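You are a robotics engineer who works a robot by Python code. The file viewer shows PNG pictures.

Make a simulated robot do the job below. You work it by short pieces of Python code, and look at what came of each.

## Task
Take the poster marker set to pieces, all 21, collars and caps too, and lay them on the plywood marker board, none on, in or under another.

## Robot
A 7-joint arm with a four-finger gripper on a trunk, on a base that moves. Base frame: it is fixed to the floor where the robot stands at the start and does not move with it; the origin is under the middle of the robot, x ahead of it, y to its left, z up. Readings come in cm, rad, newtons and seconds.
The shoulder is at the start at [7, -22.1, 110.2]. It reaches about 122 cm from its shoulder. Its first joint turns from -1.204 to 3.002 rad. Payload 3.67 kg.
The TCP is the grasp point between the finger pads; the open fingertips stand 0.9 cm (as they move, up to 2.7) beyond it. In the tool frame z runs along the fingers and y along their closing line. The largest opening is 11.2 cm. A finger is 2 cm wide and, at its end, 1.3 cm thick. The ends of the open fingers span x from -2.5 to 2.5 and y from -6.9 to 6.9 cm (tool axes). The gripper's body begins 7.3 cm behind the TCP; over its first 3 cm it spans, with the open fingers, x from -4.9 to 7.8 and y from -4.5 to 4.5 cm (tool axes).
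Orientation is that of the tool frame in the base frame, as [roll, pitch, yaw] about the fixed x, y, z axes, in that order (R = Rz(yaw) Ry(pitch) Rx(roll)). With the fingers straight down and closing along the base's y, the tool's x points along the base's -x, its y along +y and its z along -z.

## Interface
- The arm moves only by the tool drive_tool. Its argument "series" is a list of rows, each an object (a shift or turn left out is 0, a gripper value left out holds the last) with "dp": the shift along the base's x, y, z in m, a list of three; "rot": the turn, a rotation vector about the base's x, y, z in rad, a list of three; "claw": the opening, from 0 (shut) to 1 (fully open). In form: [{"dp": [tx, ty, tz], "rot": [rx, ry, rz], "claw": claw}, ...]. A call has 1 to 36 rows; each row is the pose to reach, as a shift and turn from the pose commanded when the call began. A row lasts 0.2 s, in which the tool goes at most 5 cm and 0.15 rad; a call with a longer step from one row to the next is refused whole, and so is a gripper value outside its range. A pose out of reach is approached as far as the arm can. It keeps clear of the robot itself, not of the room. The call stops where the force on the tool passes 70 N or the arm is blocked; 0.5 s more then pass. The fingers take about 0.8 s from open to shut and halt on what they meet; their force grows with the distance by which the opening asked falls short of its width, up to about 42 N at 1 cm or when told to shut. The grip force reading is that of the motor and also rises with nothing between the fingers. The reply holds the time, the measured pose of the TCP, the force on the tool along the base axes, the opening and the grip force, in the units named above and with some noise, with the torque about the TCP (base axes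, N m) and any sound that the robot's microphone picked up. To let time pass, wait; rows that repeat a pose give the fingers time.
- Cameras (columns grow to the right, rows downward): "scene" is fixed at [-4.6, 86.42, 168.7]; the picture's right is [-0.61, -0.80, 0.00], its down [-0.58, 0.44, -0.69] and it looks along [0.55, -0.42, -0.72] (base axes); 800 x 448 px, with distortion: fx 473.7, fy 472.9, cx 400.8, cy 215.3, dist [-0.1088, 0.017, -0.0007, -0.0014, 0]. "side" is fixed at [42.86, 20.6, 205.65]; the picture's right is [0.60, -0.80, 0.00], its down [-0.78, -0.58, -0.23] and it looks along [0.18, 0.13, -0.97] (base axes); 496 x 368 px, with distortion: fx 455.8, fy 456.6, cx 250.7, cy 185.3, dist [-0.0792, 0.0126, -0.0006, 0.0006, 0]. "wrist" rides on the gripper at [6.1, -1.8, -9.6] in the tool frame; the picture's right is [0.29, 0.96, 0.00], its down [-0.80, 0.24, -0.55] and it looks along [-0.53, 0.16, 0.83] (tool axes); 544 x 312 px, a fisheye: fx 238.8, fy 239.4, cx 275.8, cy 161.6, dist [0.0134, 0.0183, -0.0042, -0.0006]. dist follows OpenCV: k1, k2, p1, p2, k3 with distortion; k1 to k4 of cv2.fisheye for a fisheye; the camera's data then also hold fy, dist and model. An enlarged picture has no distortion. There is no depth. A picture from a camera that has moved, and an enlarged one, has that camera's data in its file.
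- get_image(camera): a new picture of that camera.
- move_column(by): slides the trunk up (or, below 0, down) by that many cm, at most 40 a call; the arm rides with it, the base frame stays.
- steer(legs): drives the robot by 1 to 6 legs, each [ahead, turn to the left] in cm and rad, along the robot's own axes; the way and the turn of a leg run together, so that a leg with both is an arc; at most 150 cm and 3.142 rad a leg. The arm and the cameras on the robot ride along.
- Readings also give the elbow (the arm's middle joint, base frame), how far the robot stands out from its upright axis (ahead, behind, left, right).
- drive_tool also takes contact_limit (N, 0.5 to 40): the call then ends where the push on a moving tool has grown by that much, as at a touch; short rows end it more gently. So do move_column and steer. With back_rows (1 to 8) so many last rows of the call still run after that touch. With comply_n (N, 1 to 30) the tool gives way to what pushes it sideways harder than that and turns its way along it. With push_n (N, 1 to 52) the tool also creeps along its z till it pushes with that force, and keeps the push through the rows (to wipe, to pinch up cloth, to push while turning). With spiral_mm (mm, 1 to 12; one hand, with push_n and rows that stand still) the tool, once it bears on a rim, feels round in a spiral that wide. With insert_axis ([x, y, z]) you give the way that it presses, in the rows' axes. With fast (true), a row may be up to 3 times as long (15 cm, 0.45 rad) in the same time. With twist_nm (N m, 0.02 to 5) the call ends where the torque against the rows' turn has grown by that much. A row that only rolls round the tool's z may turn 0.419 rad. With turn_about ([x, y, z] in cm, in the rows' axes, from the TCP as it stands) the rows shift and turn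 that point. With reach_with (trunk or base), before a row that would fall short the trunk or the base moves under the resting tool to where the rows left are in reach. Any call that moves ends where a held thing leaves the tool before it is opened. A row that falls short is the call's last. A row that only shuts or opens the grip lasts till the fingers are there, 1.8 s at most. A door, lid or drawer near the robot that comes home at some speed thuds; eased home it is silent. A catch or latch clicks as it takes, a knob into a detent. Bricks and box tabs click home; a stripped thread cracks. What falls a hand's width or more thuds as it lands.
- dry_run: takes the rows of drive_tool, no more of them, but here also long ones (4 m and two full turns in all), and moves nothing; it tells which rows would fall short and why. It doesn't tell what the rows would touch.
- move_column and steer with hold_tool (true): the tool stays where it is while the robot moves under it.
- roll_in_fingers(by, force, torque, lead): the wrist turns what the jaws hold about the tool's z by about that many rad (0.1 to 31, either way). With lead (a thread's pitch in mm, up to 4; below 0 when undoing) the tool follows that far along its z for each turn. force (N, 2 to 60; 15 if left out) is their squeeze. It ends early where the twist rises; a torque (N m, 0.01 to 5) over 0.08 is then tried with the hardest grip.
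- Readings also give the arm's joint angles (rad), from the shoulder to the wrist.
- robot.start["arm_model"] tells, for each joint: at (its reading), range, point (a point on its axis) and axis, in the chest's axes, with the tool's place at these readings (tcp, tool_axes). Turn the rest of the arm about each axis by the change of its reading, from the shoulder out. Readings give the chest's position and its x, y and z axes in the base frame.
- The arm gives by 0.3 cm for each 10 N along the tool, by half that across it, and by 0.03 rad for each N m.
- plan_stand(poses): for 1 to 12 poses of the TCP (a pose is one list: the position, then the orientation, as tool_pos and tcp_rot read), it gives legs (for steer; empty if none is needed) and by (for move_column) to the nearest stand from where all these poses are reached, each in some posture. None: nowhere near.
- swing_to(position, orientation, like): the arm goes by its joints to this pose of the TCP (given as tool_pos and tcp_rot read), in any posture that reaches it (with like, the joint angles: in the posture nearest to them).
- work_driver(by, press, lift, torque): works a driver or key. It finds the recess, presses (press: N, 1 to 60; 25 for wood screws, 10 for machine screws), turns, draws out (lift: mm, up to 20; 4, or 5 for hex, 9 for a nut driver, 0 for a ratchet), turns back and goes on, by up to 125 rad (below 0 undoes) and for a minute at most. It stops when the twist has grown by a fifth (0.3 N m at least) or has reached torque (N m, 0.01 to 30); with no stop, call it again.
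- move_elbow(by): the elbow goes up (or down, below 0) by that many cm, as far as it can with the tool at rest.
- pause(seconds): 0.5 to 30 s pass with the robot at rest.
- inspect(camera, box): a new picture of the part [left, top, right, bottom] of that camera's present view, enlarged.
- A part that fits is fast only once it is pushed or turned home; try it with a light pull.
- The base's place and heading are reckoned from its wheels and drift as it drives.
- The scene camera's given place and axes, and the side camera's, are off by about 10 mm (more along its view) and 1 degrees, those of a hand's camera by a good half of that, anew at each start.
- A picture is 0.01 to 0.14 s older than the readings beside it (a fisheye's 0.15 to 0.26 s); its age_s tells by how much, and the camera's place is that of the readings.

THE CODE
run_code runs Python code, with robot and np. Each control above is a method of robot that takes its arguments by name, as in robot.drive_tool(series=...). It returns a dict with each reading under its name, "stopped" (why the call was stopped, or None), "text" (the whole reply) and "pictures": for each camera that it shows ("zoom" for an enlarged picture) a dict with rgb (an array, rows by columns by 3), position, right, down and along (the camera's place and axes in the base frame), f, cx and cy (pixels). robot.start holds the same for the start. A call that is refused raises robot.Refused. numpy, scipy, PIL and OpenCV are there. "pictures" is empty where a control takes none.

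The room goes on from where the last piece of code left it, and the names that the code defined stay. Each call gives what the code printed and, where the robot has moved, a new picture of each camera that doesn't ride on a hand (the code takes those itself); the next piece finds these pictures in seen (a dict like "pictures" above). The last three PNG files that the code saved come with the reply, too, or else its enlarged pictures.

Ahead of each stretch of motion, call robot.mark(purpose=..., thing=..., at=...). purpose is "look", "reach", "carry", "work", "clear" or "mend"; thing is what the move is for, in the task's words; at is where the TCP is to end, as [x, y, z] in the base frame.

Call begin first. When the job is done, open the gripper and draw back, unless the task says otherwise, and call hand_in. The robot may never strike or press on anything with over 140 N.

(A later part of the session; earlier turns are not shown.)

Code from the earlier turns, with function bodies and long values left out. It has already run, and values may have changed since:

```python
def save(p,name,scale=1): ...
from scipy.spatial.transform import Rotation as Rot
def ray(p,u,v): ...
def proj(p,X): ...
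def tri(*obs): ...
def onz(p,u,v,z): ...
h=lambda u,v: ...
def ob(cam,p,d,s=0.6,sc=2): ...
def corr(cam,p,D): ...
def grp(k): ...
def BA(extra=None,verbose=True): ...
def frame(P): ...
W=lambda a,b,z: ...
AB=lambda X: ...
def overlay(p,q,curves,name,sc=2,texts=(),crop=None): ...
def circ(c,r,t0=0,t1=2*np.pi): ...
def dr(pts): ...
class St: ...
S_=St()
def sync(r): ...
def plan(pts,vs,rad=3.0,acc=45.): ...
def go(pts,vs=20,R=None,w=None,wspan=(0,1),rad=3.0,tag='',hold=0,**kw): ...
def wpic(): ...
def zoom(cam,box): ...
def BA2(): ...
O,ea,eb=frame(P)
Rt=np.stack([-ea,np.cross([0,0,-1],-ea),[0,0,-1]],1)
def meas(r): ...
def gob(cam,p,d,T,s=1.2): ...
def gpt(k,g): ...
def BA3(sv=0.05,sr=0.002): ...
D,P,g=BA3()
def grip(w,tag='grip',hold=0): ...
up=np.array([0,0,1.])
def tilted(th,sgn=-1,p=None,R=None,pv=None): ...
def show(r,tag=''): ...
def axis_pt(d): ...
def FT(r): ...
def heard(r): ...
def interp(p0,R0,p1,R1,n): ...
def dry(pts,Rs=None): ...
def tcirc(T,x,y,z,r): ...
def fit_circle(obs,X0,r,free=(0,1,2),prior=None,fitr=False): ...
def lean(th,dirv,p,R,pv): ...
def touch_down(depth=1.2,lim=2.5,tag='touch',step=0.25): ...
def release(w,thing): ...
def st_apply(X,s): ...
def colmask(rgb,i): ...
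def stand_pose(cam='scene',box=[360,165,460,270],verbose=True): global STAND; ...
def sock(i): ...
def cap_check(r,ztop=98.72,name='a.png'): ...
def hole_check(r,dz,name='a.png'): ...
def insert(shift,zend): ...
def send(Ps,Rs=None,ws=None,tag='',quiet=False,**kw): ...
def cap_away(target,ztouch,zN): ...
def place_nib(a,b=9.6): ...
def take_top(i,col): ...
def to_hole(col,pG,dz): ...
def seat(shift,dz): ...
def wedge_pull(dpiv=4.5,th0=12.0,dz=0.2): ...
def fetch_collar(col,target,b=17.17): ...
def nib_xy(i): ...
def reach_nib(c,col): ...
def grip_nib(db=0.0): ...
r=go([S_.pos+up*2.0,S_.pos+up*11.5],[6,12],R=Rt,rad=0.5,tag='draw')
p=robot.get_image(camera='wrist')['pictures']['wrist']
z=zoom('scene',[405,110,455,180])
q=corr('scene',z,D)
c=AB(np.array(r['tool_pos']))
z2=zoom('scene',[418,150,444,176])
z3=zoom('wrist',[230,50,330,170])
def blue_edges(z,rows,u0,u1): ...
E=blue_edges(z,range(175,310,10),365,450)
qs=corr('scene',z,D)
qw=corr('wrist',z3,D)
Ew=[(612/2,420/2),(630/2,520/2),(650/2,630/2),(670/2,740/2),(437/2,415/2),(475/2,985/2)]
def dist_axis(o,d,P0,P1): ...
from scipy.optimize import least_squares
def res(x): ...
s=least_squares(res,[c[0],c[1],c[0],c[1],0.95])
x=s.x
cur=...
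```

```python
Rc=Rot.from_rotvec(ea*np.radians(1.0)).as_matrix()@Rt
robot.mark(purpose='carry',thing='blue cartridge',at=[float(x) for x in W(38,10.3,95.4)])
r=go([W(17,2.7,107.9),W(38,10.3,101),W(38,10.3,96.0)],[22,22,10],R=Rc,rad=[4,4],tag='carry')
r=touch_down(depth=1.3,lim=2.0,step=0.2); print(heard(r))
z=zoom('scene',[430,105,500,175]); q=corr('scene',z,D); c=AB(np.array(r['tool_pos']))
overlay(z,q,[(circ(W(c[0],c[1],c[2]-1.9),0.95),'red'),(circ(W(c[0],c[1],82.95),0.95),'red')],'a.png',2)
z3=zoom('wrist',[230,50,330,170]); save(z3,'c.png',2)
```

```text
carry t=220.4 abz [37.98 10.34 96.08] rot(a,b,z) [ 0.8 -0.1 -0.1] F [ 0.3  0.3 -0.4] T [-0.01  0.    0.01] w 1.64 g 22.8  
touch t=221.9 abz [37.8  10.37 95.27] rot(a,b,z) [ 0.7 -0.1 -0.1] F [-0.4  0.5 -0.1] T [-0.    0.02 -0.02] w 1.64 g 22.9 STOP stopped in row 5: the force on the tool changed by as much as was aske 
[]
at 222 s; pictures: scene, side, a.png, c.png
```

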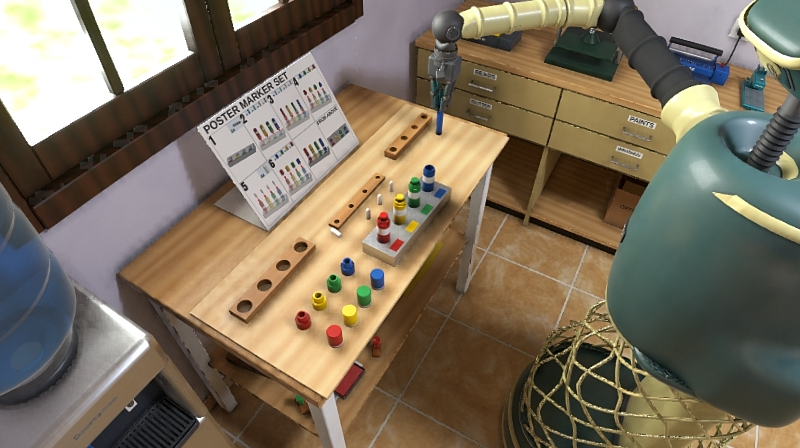

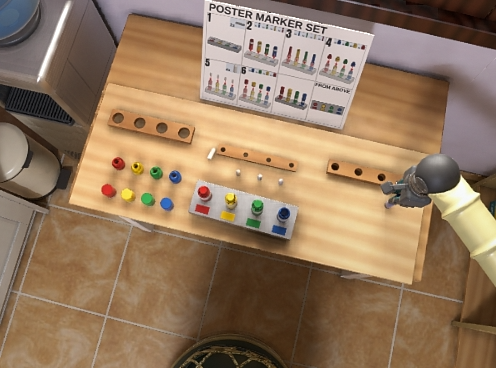

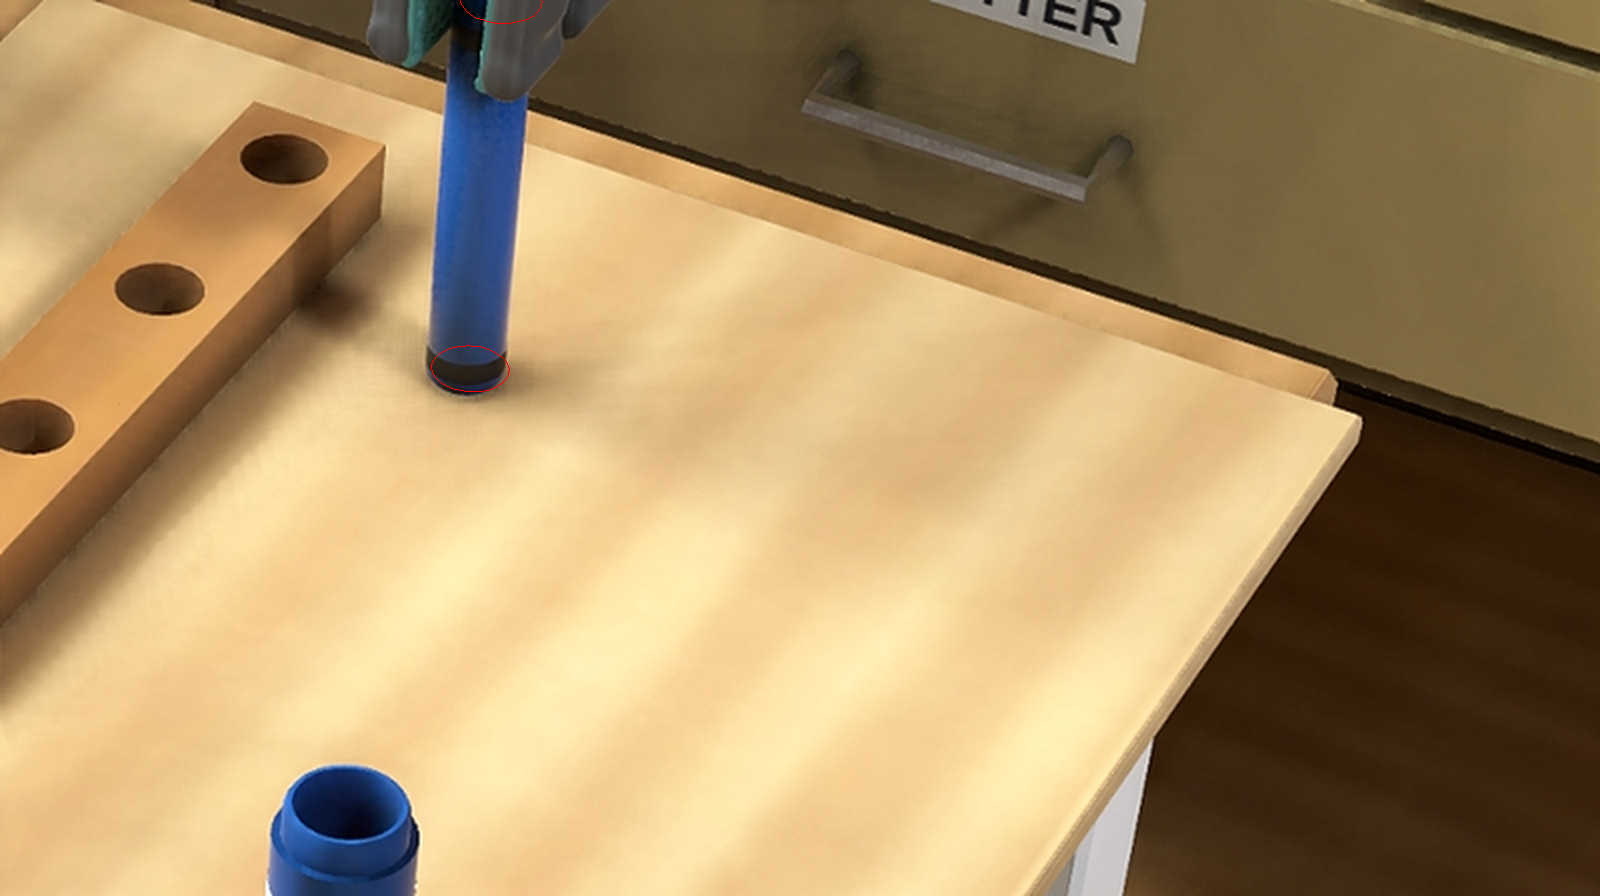

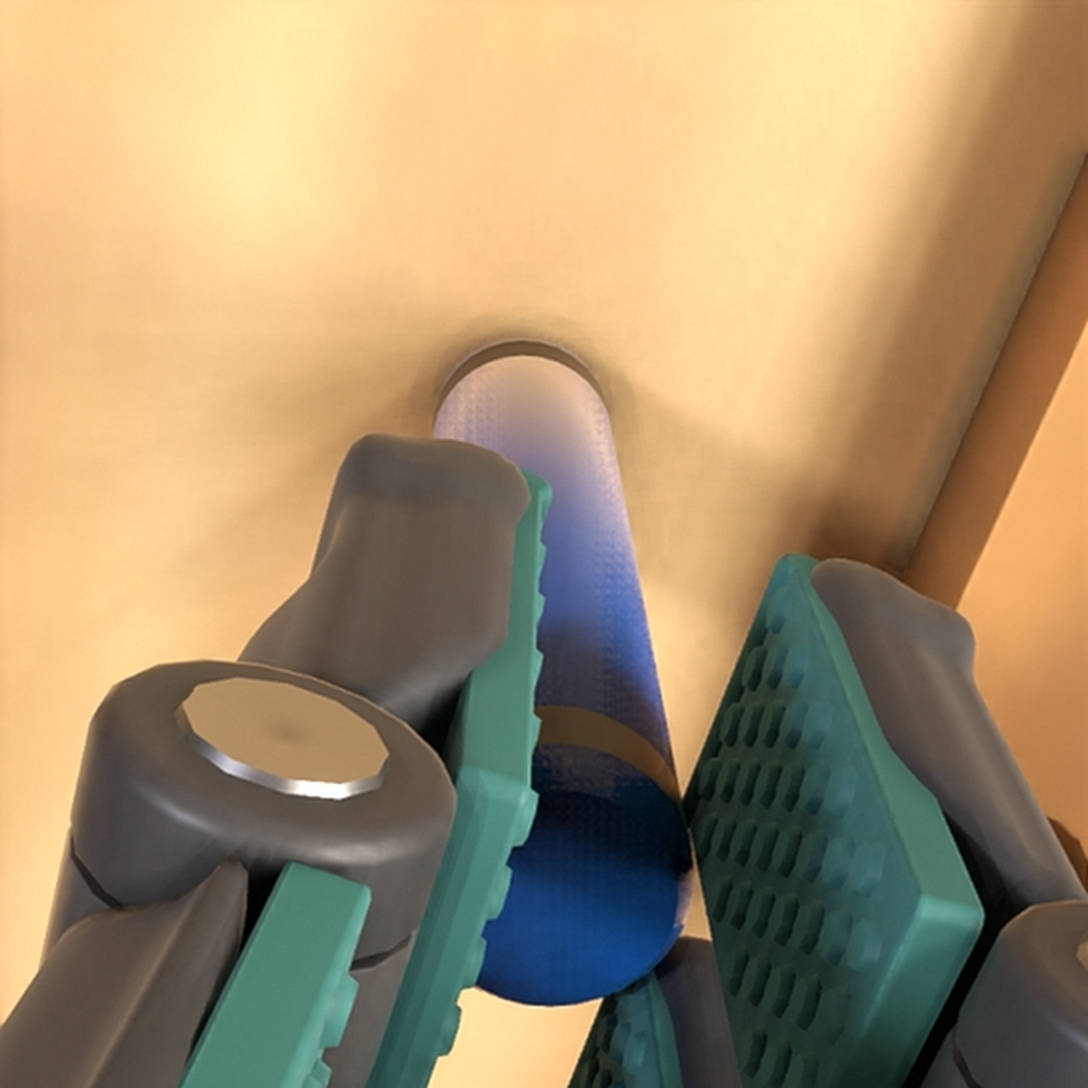

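```python
print(AB(S_.pos))
r=release(3.6,'blue cartridge'); print(heard(r))
z=zoom('scene',[405,90,475,160]); save(z,'a.png')
s=sock(2); print(s)
g=AB(np.array(s)) if len(s)==3 else s
print(g)
```

```text
[38.   10.3  95.27]
open t=222.5 abz [37.85 10.41 95.23] rot(a,b,z) [ 0.7 -0.1 -0.1] F [-0.2 -0.1 -0.4] T [ 0.02  0.02 -0.03] w 3.64 g 0.1  
[]
[60.51 31.92  0.  ]
[3.31 0.48 0.  ]
at 223 s; pictures: scene, side, a.png
```

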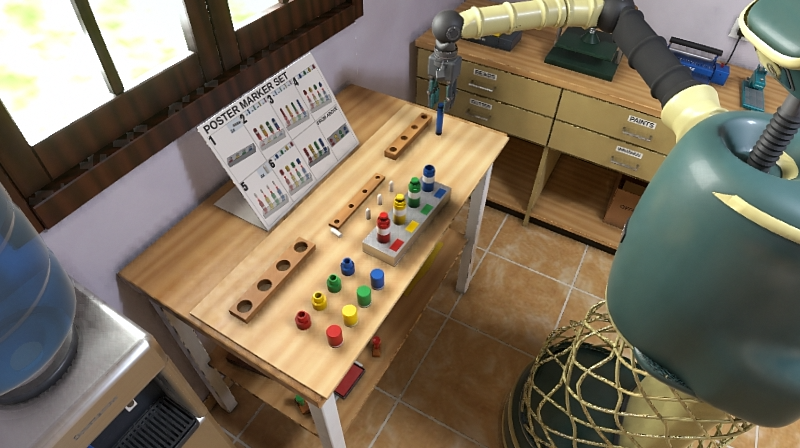

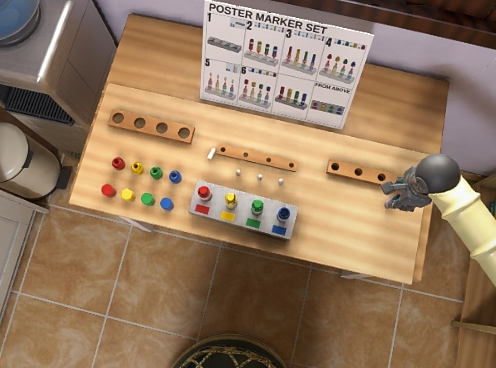

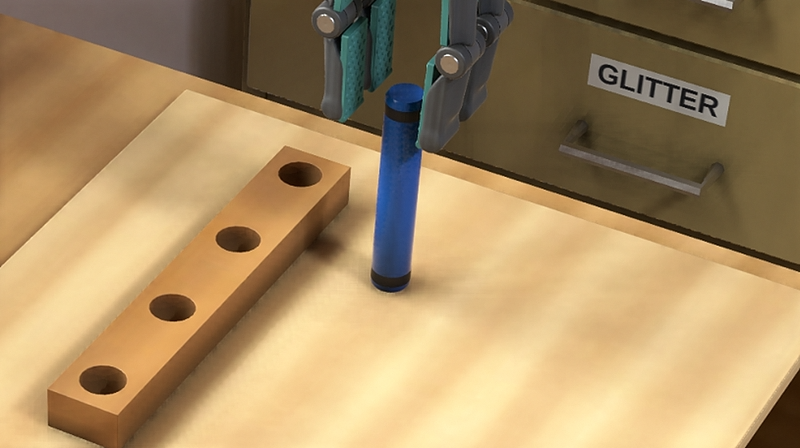

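```python
z=zoom('scene',[370,160,445,235]); q=corr('scene',z,D)
cur=[(circ(sock(i)+up*94.5,0.85),'white') for i in range(3)]+[(circ(sock(3)+up*93.35,1.25),'white')]
overlay(z,q,cur,'a.png',2)
z=zoom('side',[190,175,300,235]); q=corr('side',z,D)
overlay(z,q,cur,'b.png',3)
```

```text
at 223 s; pictures: a.png, b.png
```

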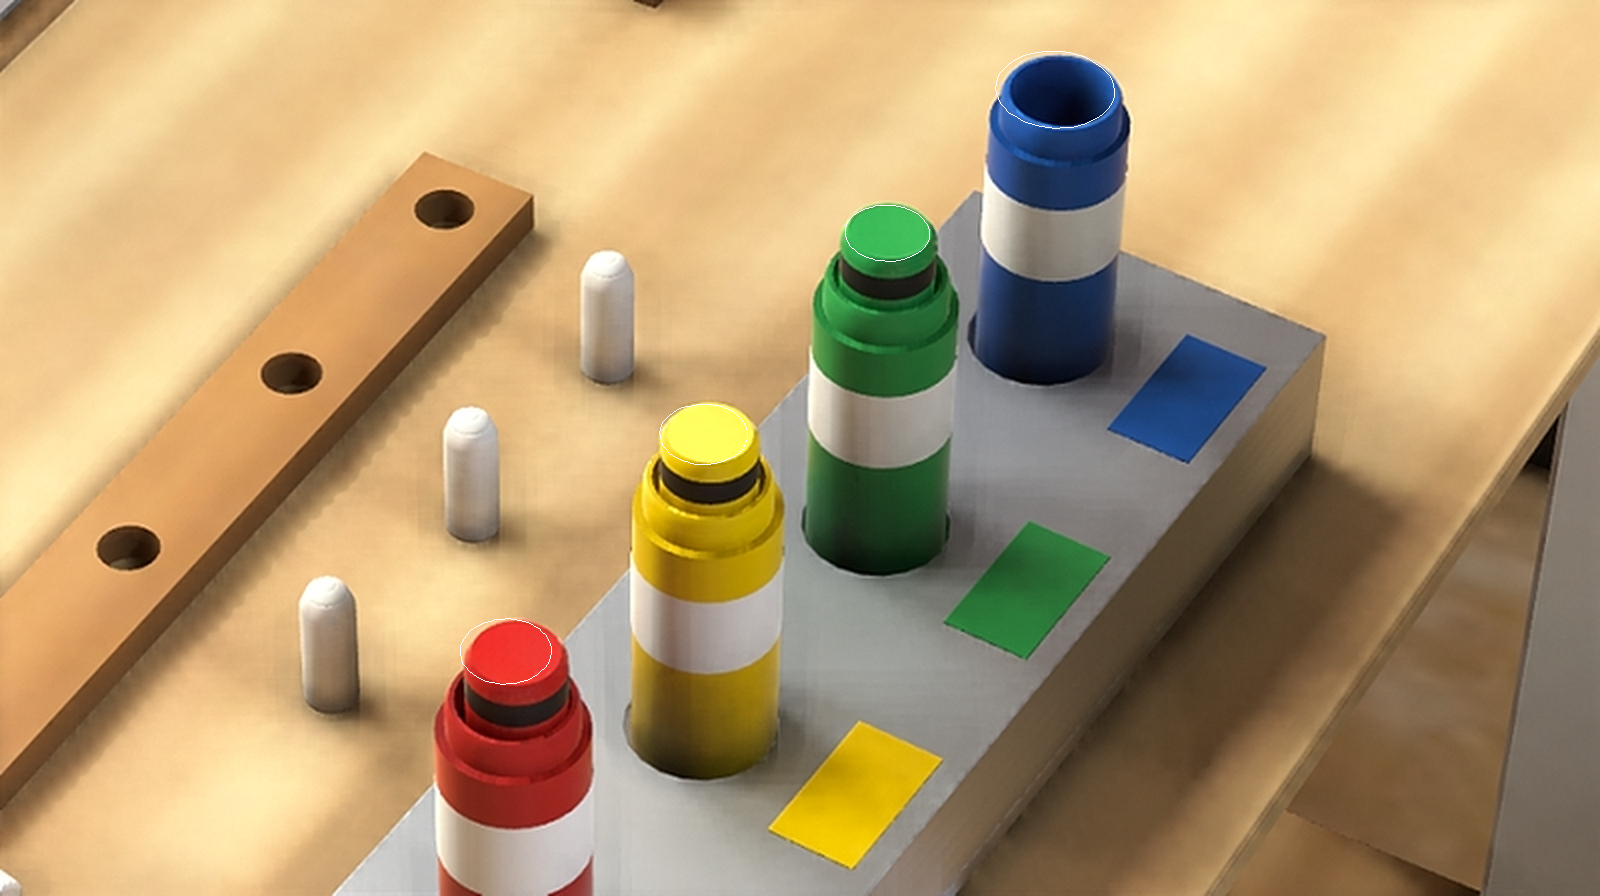

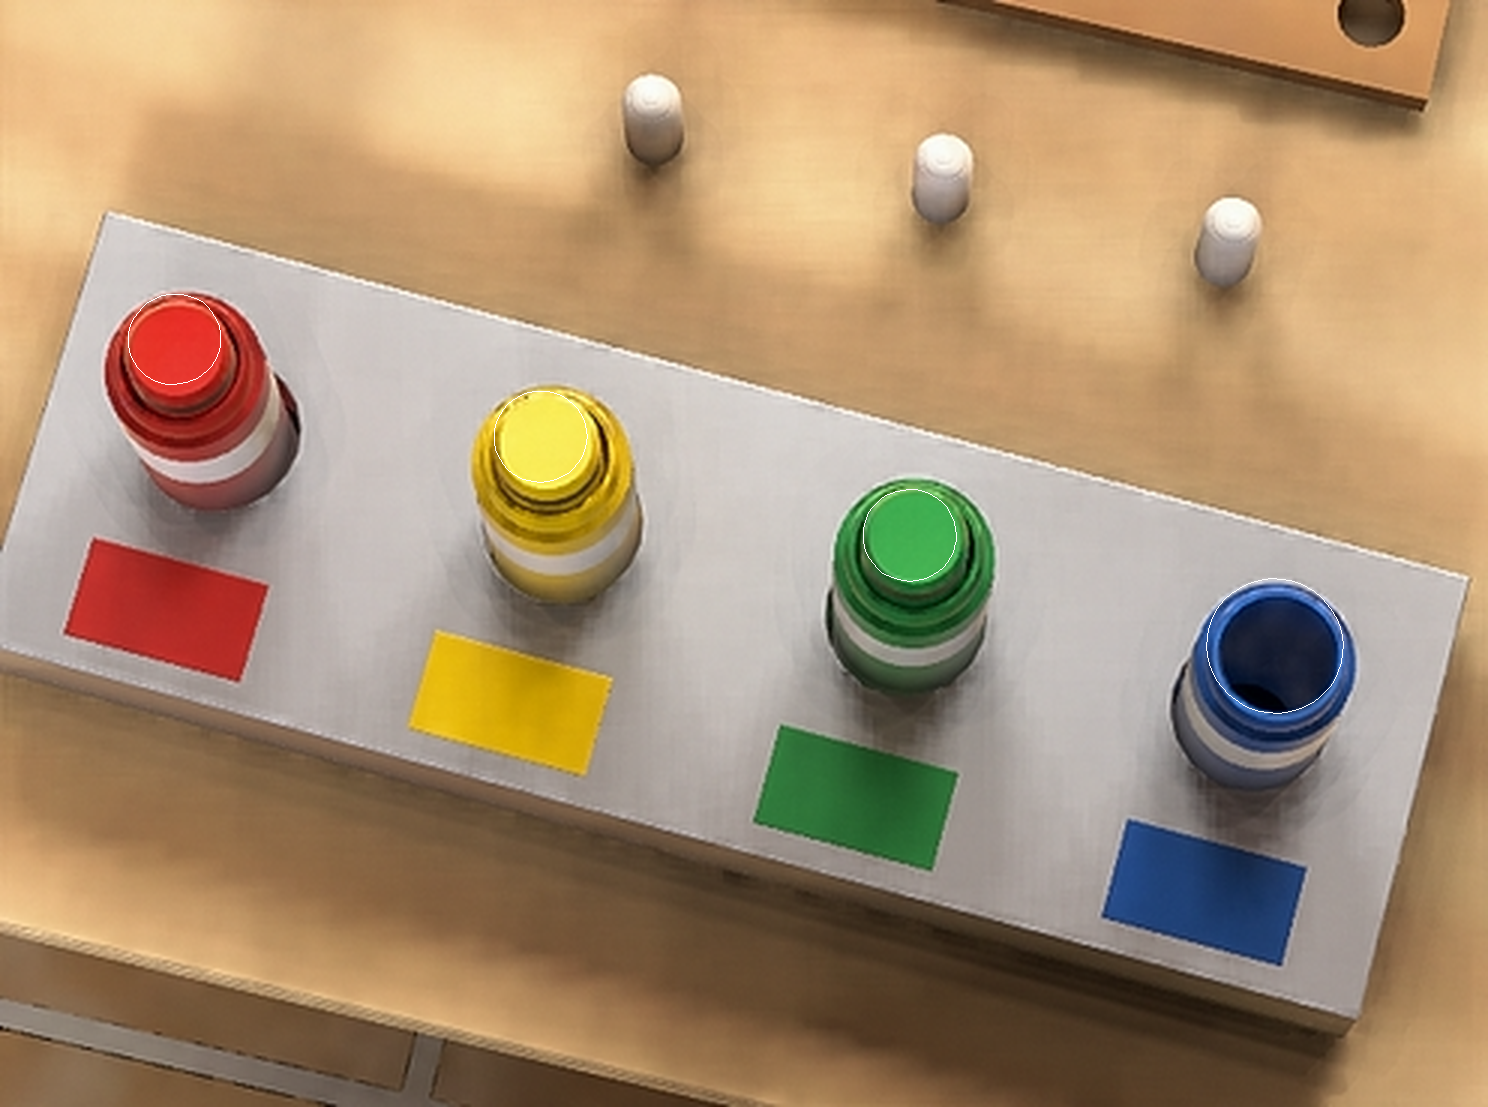

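```python
CT={2:(3.33,0.46),1:(-3.58,0.69),0:(-10.5,0.83)}
NM=['red','yellow','green','blue']
def to_cart(i):
    a,b=CT[i]; c=AB(S_.pos)
    robot.mark(purpose='reach',thing=NM[i]+' cartridge',at=[float(x) for x in W(a,b,96.4)])
    r=go([W(c[0],c[1],100.2),W(a,b,100.8),W(a,b,96.4)],[12,24,9],R=Rt,rad=[2.2,2.5],tag='reach')
    return r
r=to_cart(2); print(heard(r))
r=grip(1.0)
z3=zoom('wrist',[230,50,330,170]); save(z3,'c.png',1.5)
z=zoom('scene',[385,100,475,215]); save(z,'a.png',2)
```

```text
reach t=225.9 abz [ 3.31  0.56 96.64] rot(a,b,z) [-0.1  0.  -0.2] F [-0.2  0.7 -0.1] T [0. 0. 0.] w 3.64 g 0.0  
[]
grip t=227.2 abz [ 3.29  0.57 96.65] rot(a,b,z) [-0.1  0.1 -0.2] F [-0.  -0.1  0.3] T [-0.02  0.01 -0.02] w 1.64 g 24.7
at 227 s; pictures: scene, side, c.png, a.png
```

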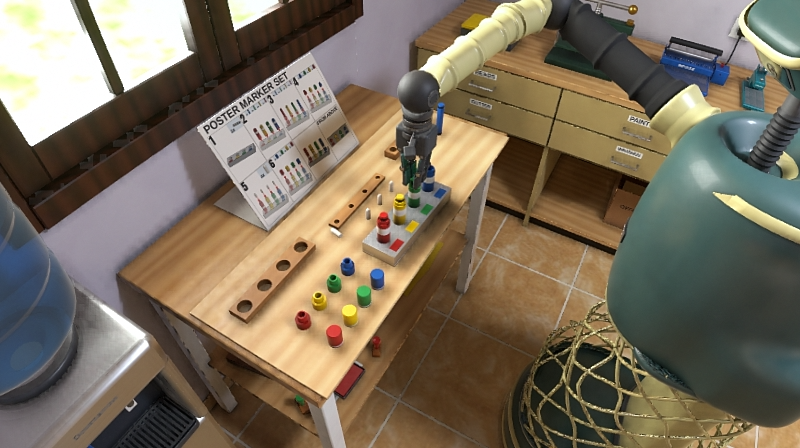

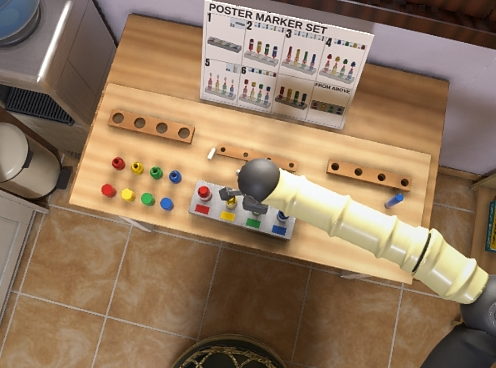

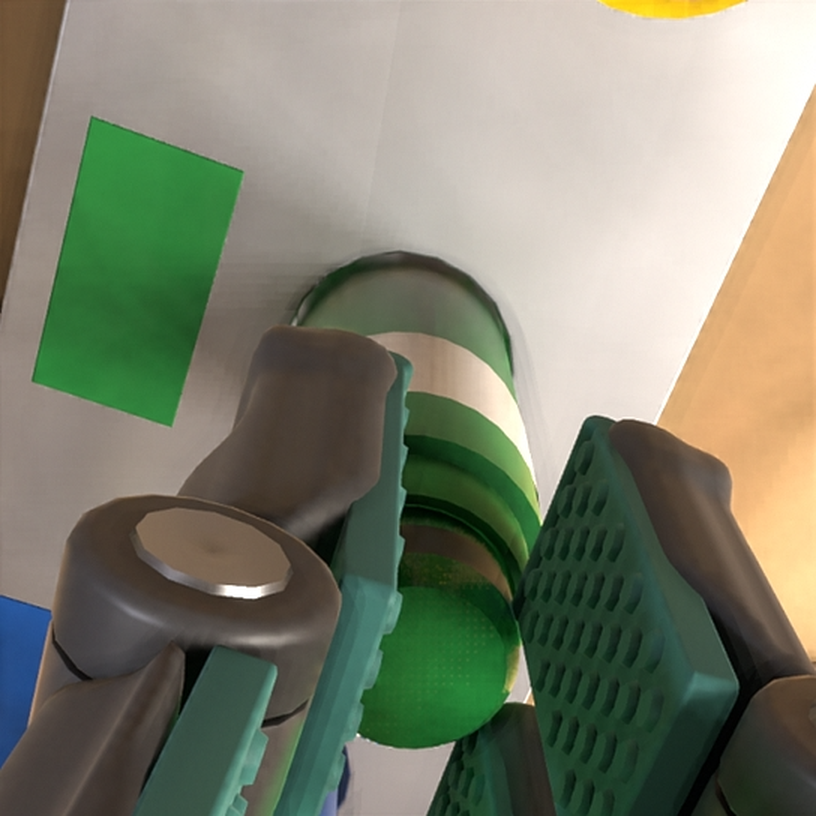

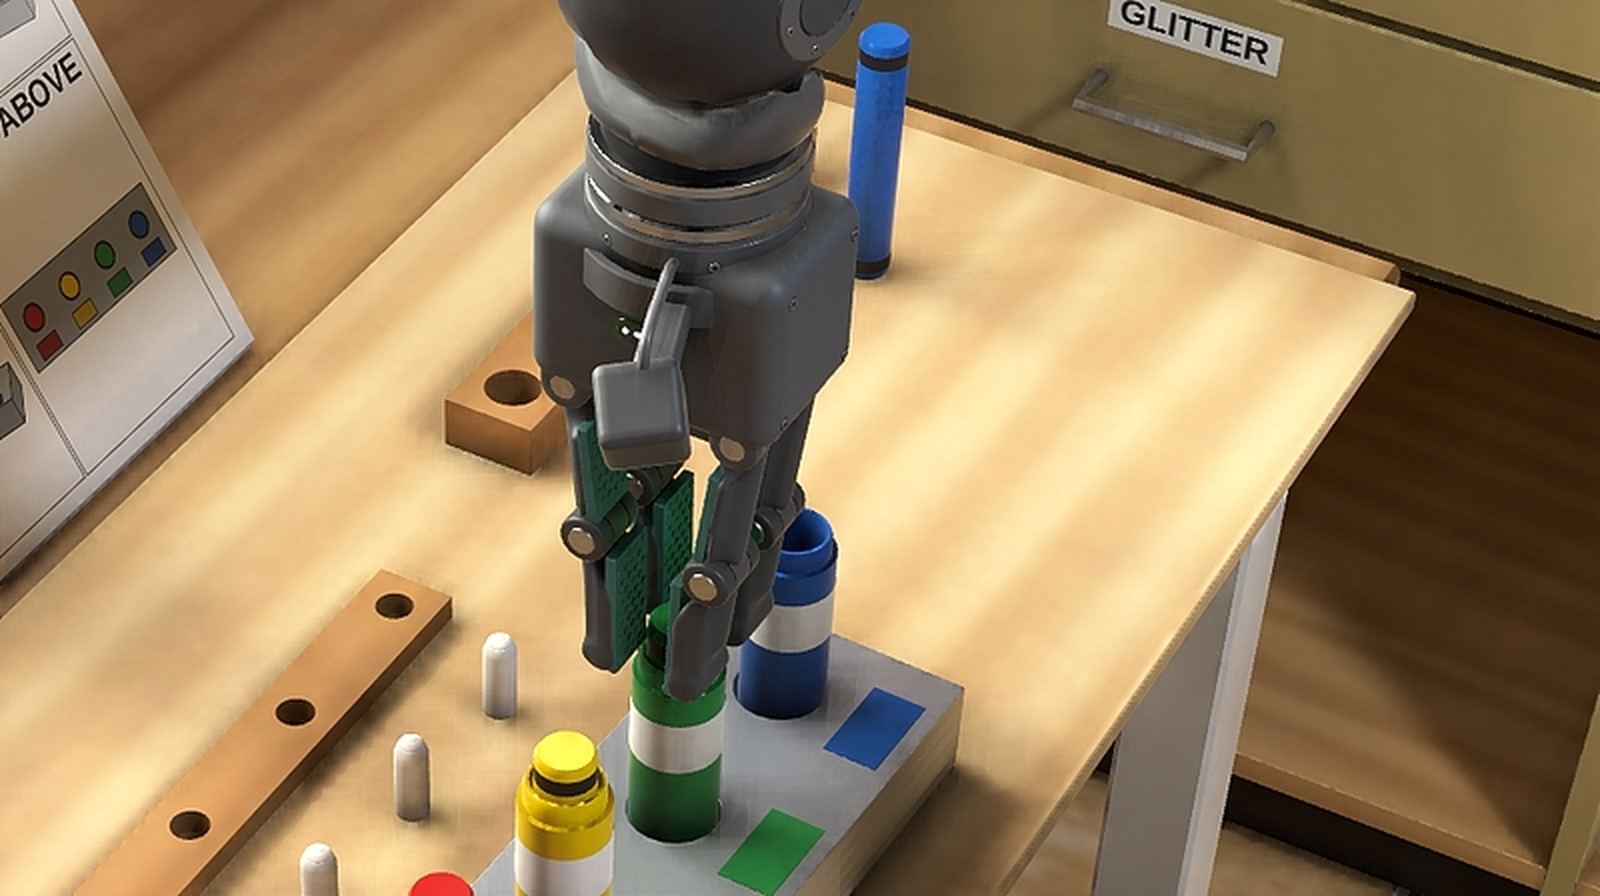

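```python
def carry_cart(i,a,b,R=Rt):
    c=AB(S_.pos)
    robot.mark(purpose='carry',thing=NM[i]+' cartridge',at=[float(x) for x in W(a,b,95.4)])
    am=max(15.0,c[0]+8); f=(am-c[0])/(a-c[0]); bm=c[1]+f*(b-c[1])
    r=go([W(c[0],c[1],98.4),W(c[0],c[1],109.6),W(am,bm,109.0),W(a,b,102),W(a,b,96.2)],[6,14,22,22,10],R=R,rad=[0.5,1.8,4,4],tag='carry')
    return r
r=carry_cart(2,32,10.3); print(heard(r))
def cart_check(r,box=[405,90,475,160]):
    z=zoom('scene',box); q=corr('scene',z,D); c=AB(np.array(r['tool_pos']))
    overlay(z,q,[(circ(W(c[0],c[1],c[2]-1.9),0.95),'white'),(circ(W(c[0],c[1],c[2]-12.3),0.95),'white')],'a.png',2)
    z3=zoom('wrist',[230,50,330,170]); q=corr('wrist',z3,D)
    overlay(z3,q,[(circ(W(c[0],c[1],c[2]-1.9),0.8),'red'),(circ(W(c[0],c[1],c[2]-12.3),0.95),'red')],'c.png',2)
cart_check(r)
```

```text
carry t=231.0 abz [31.98 10.43 96.34] rot(a,b,z) [-0.3  0.1 -0.2] F [ 0.7  0.9 -0.9] T [-0.01  0.    0.01] w 1.68 g 24.8  
[]
at 231 s; pictures: scene, side, a.png, c.png
```

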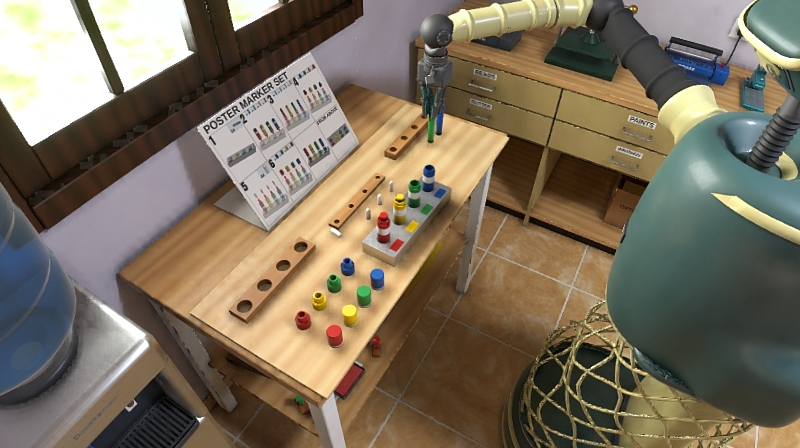

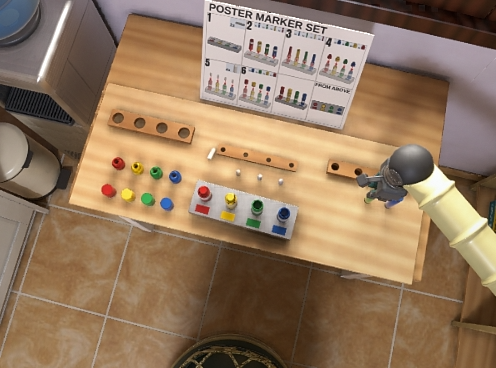

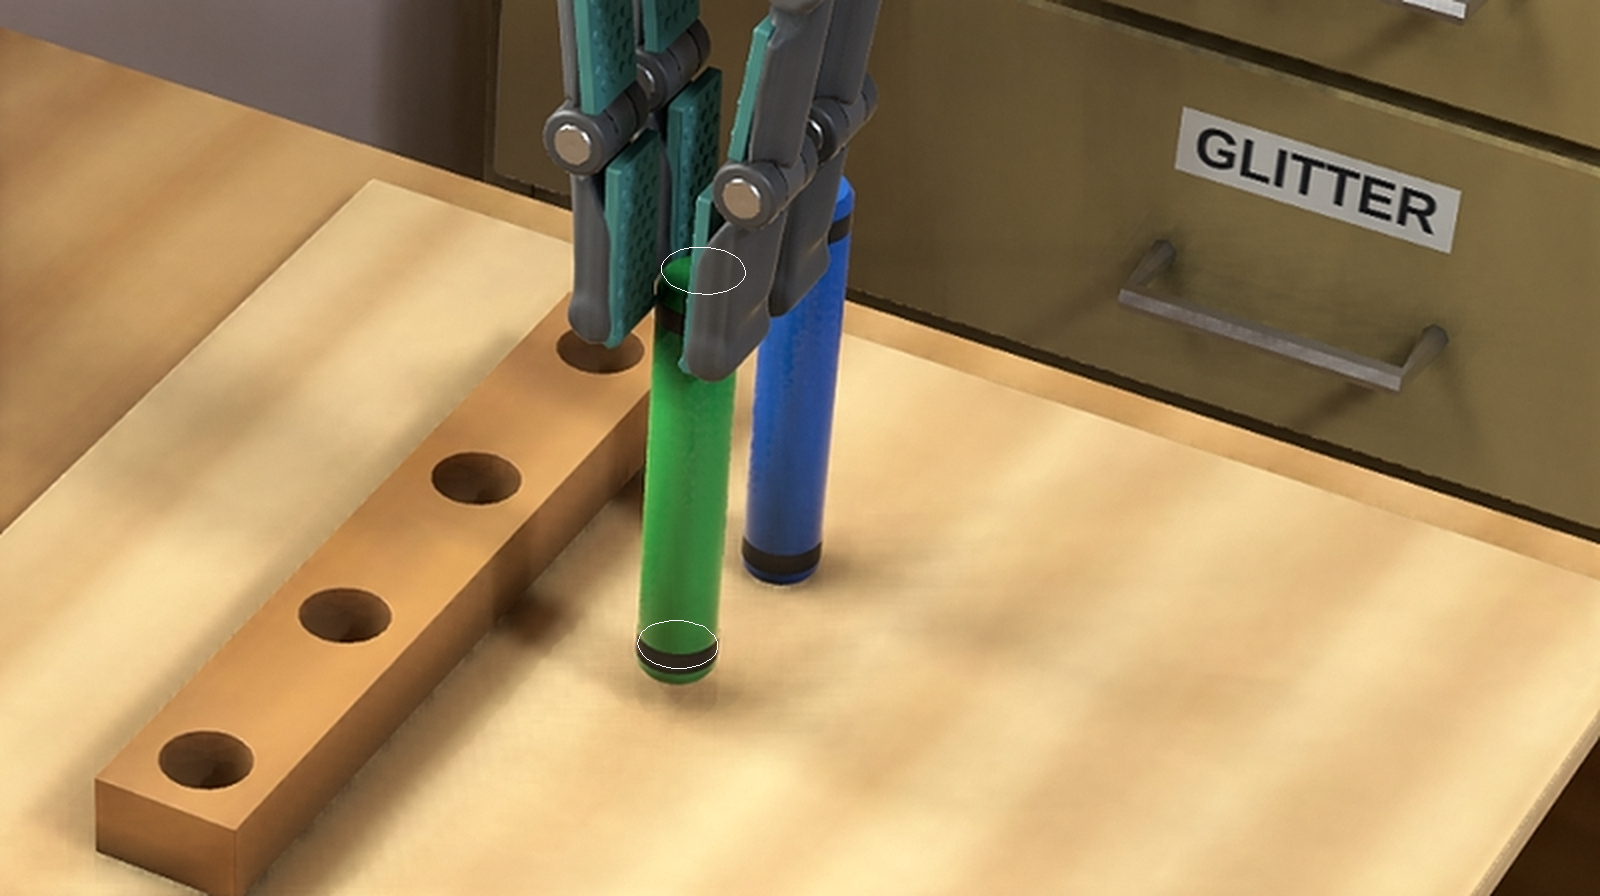

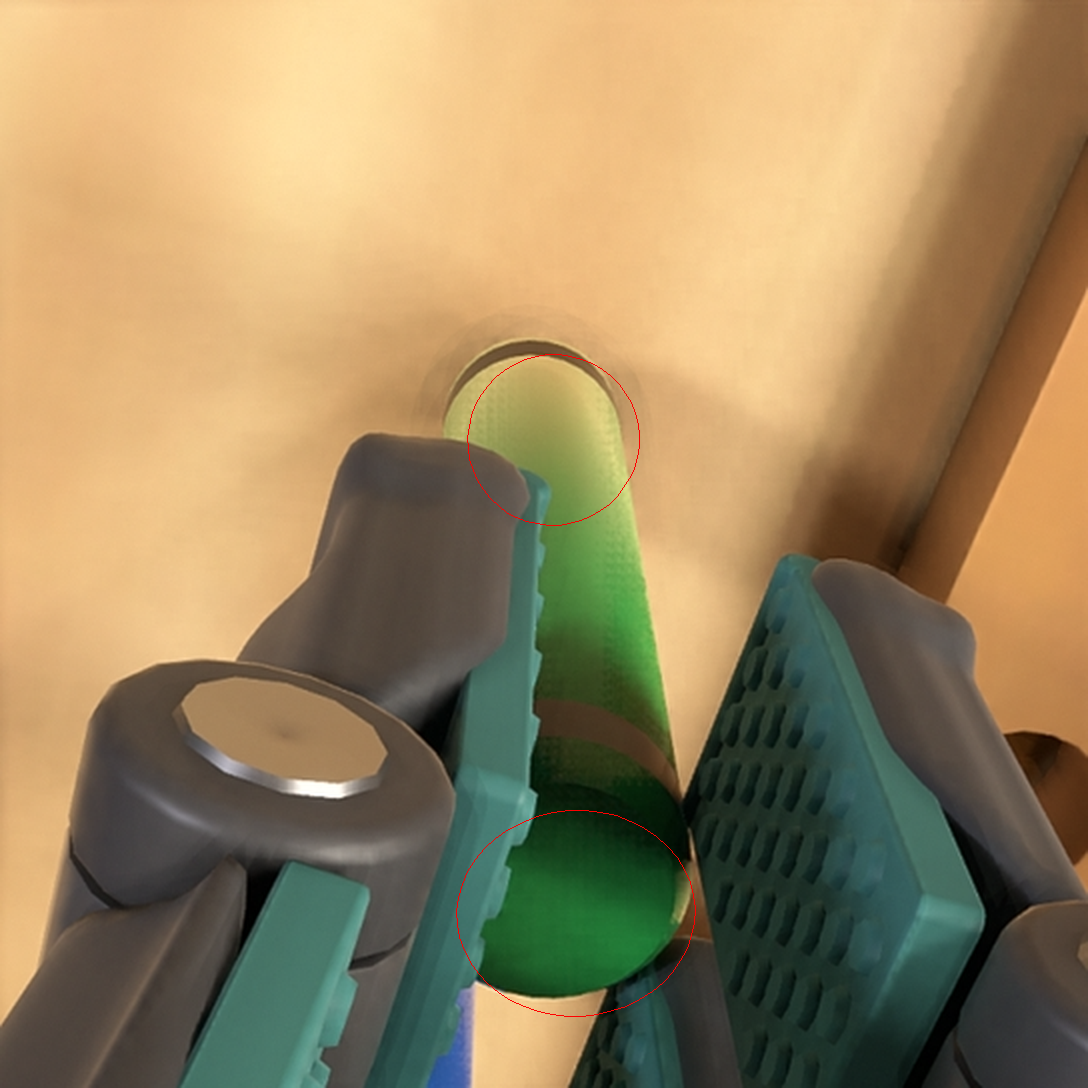

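```python
r=touch_down(depth=1.4,lim=2.0,step=0.2); print(heard(r))
zt=r['tool_pos'][2]
assert r['stopped'] and 95.1<zt<95.9
r=release(3.6,'green cartridge'); print(heard(r))
z=zoom('scene',[405,90,475,160]); save(z,'b.png')
r=to_cart(1); print(heard(r))
r=grip(1.0)
z3=zoom('wrist',[230,50,330,170]); save(z3,'c.png',1.5)
z=zoom('scene',[375,100,465,225]); save(z,'a.png',1.5)
```

```text
touch t=232.7 abz [31.99 10.27 95.61] rot(a,b,z) [-0.3  0.1 -0.2] F [ 0.4 -0.6  0.9] T [0.   0.03 0.01] w 1.68 g 24.8 STOP stopped in row 6: the force on the tool changed by as much as was aske 
[]
open t=233.3 abz [32.01 10.26 95.63] rot(a,b,z) [-0.3  0.2 -0.2] F [ 0.  -0.1  0.2] T [ 0.03 -0.01 -0.01] w 3.58 g 0.0  
[]
reach t=236.6 abz [-3.57  0.66 96.34] rot(a,b,z) [-0.3  0.2 -0.2] F [-0.6 -0.5  1. ] T [0.   0.   0.02] w 3.58 g 0.1  
[]
grip t=237.5 abz [-3.59  0.66 96.39] rot(a,b,z) [-0.3  0.2 -0.2] F [-0.2 -0.1  0.2] T [ 0.02 -0.01  0.  ] w 1.82 g 31.2
at 238 s; pictures: scene, side, b.png, c.png, a.png
```

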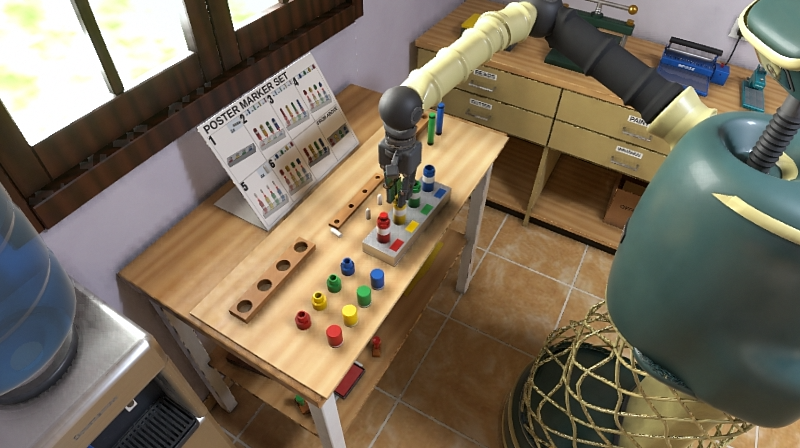

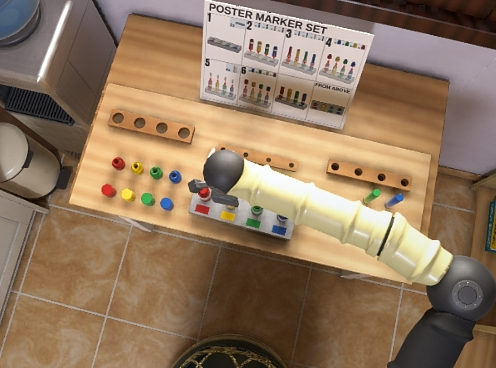

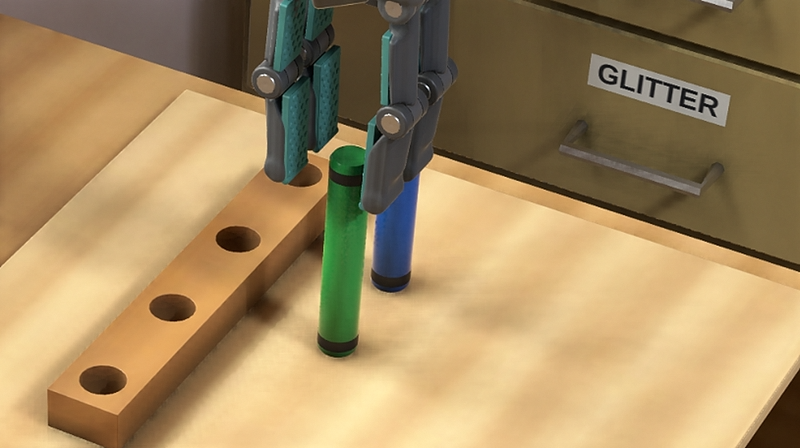

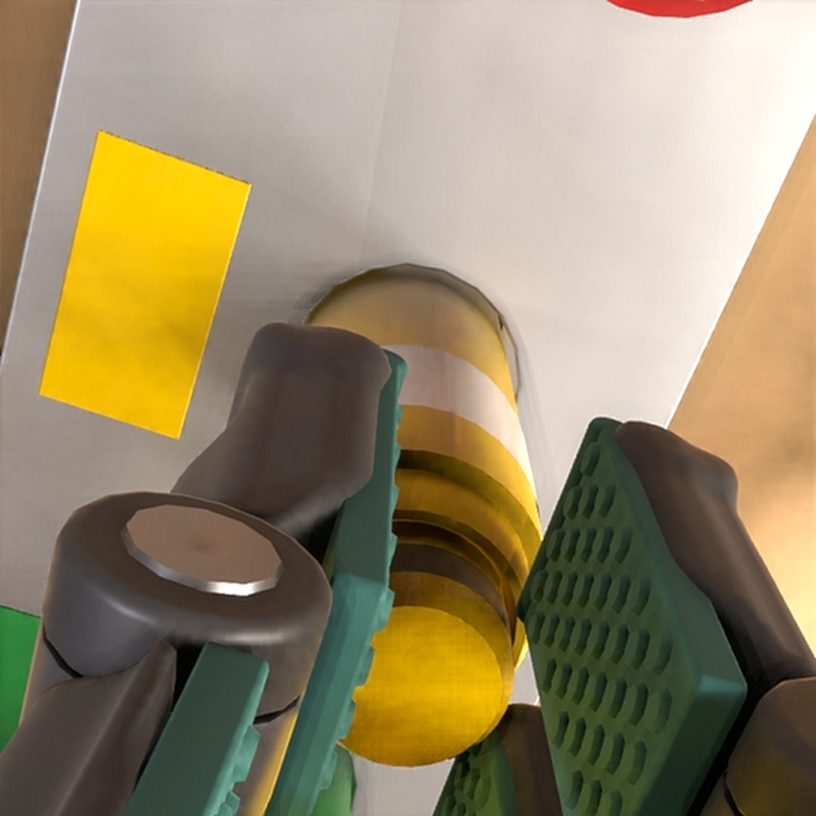

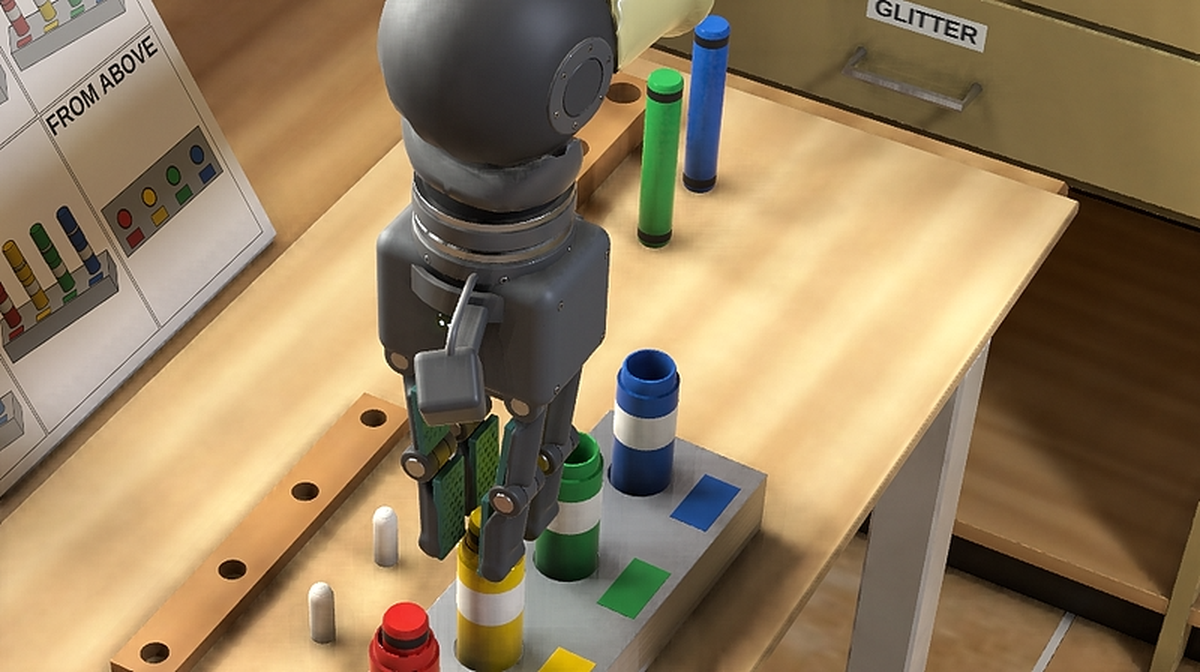

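```python
r=carry_cart(1,26,10.3); print(heard(r))
cart_check(r,[400,95,470,165])
```

```text
carry t=241.4 abz [26.02 10.31 96.04] rot(a,b,z) [-0.   0.1 -0.3] F [-0.4 -0.4 -0.6] T [ 0.01  0.04 -0.03] w 1.82 g 25.1  
[]
at 241 s; pictures: scene, side, a.png, c.png
```

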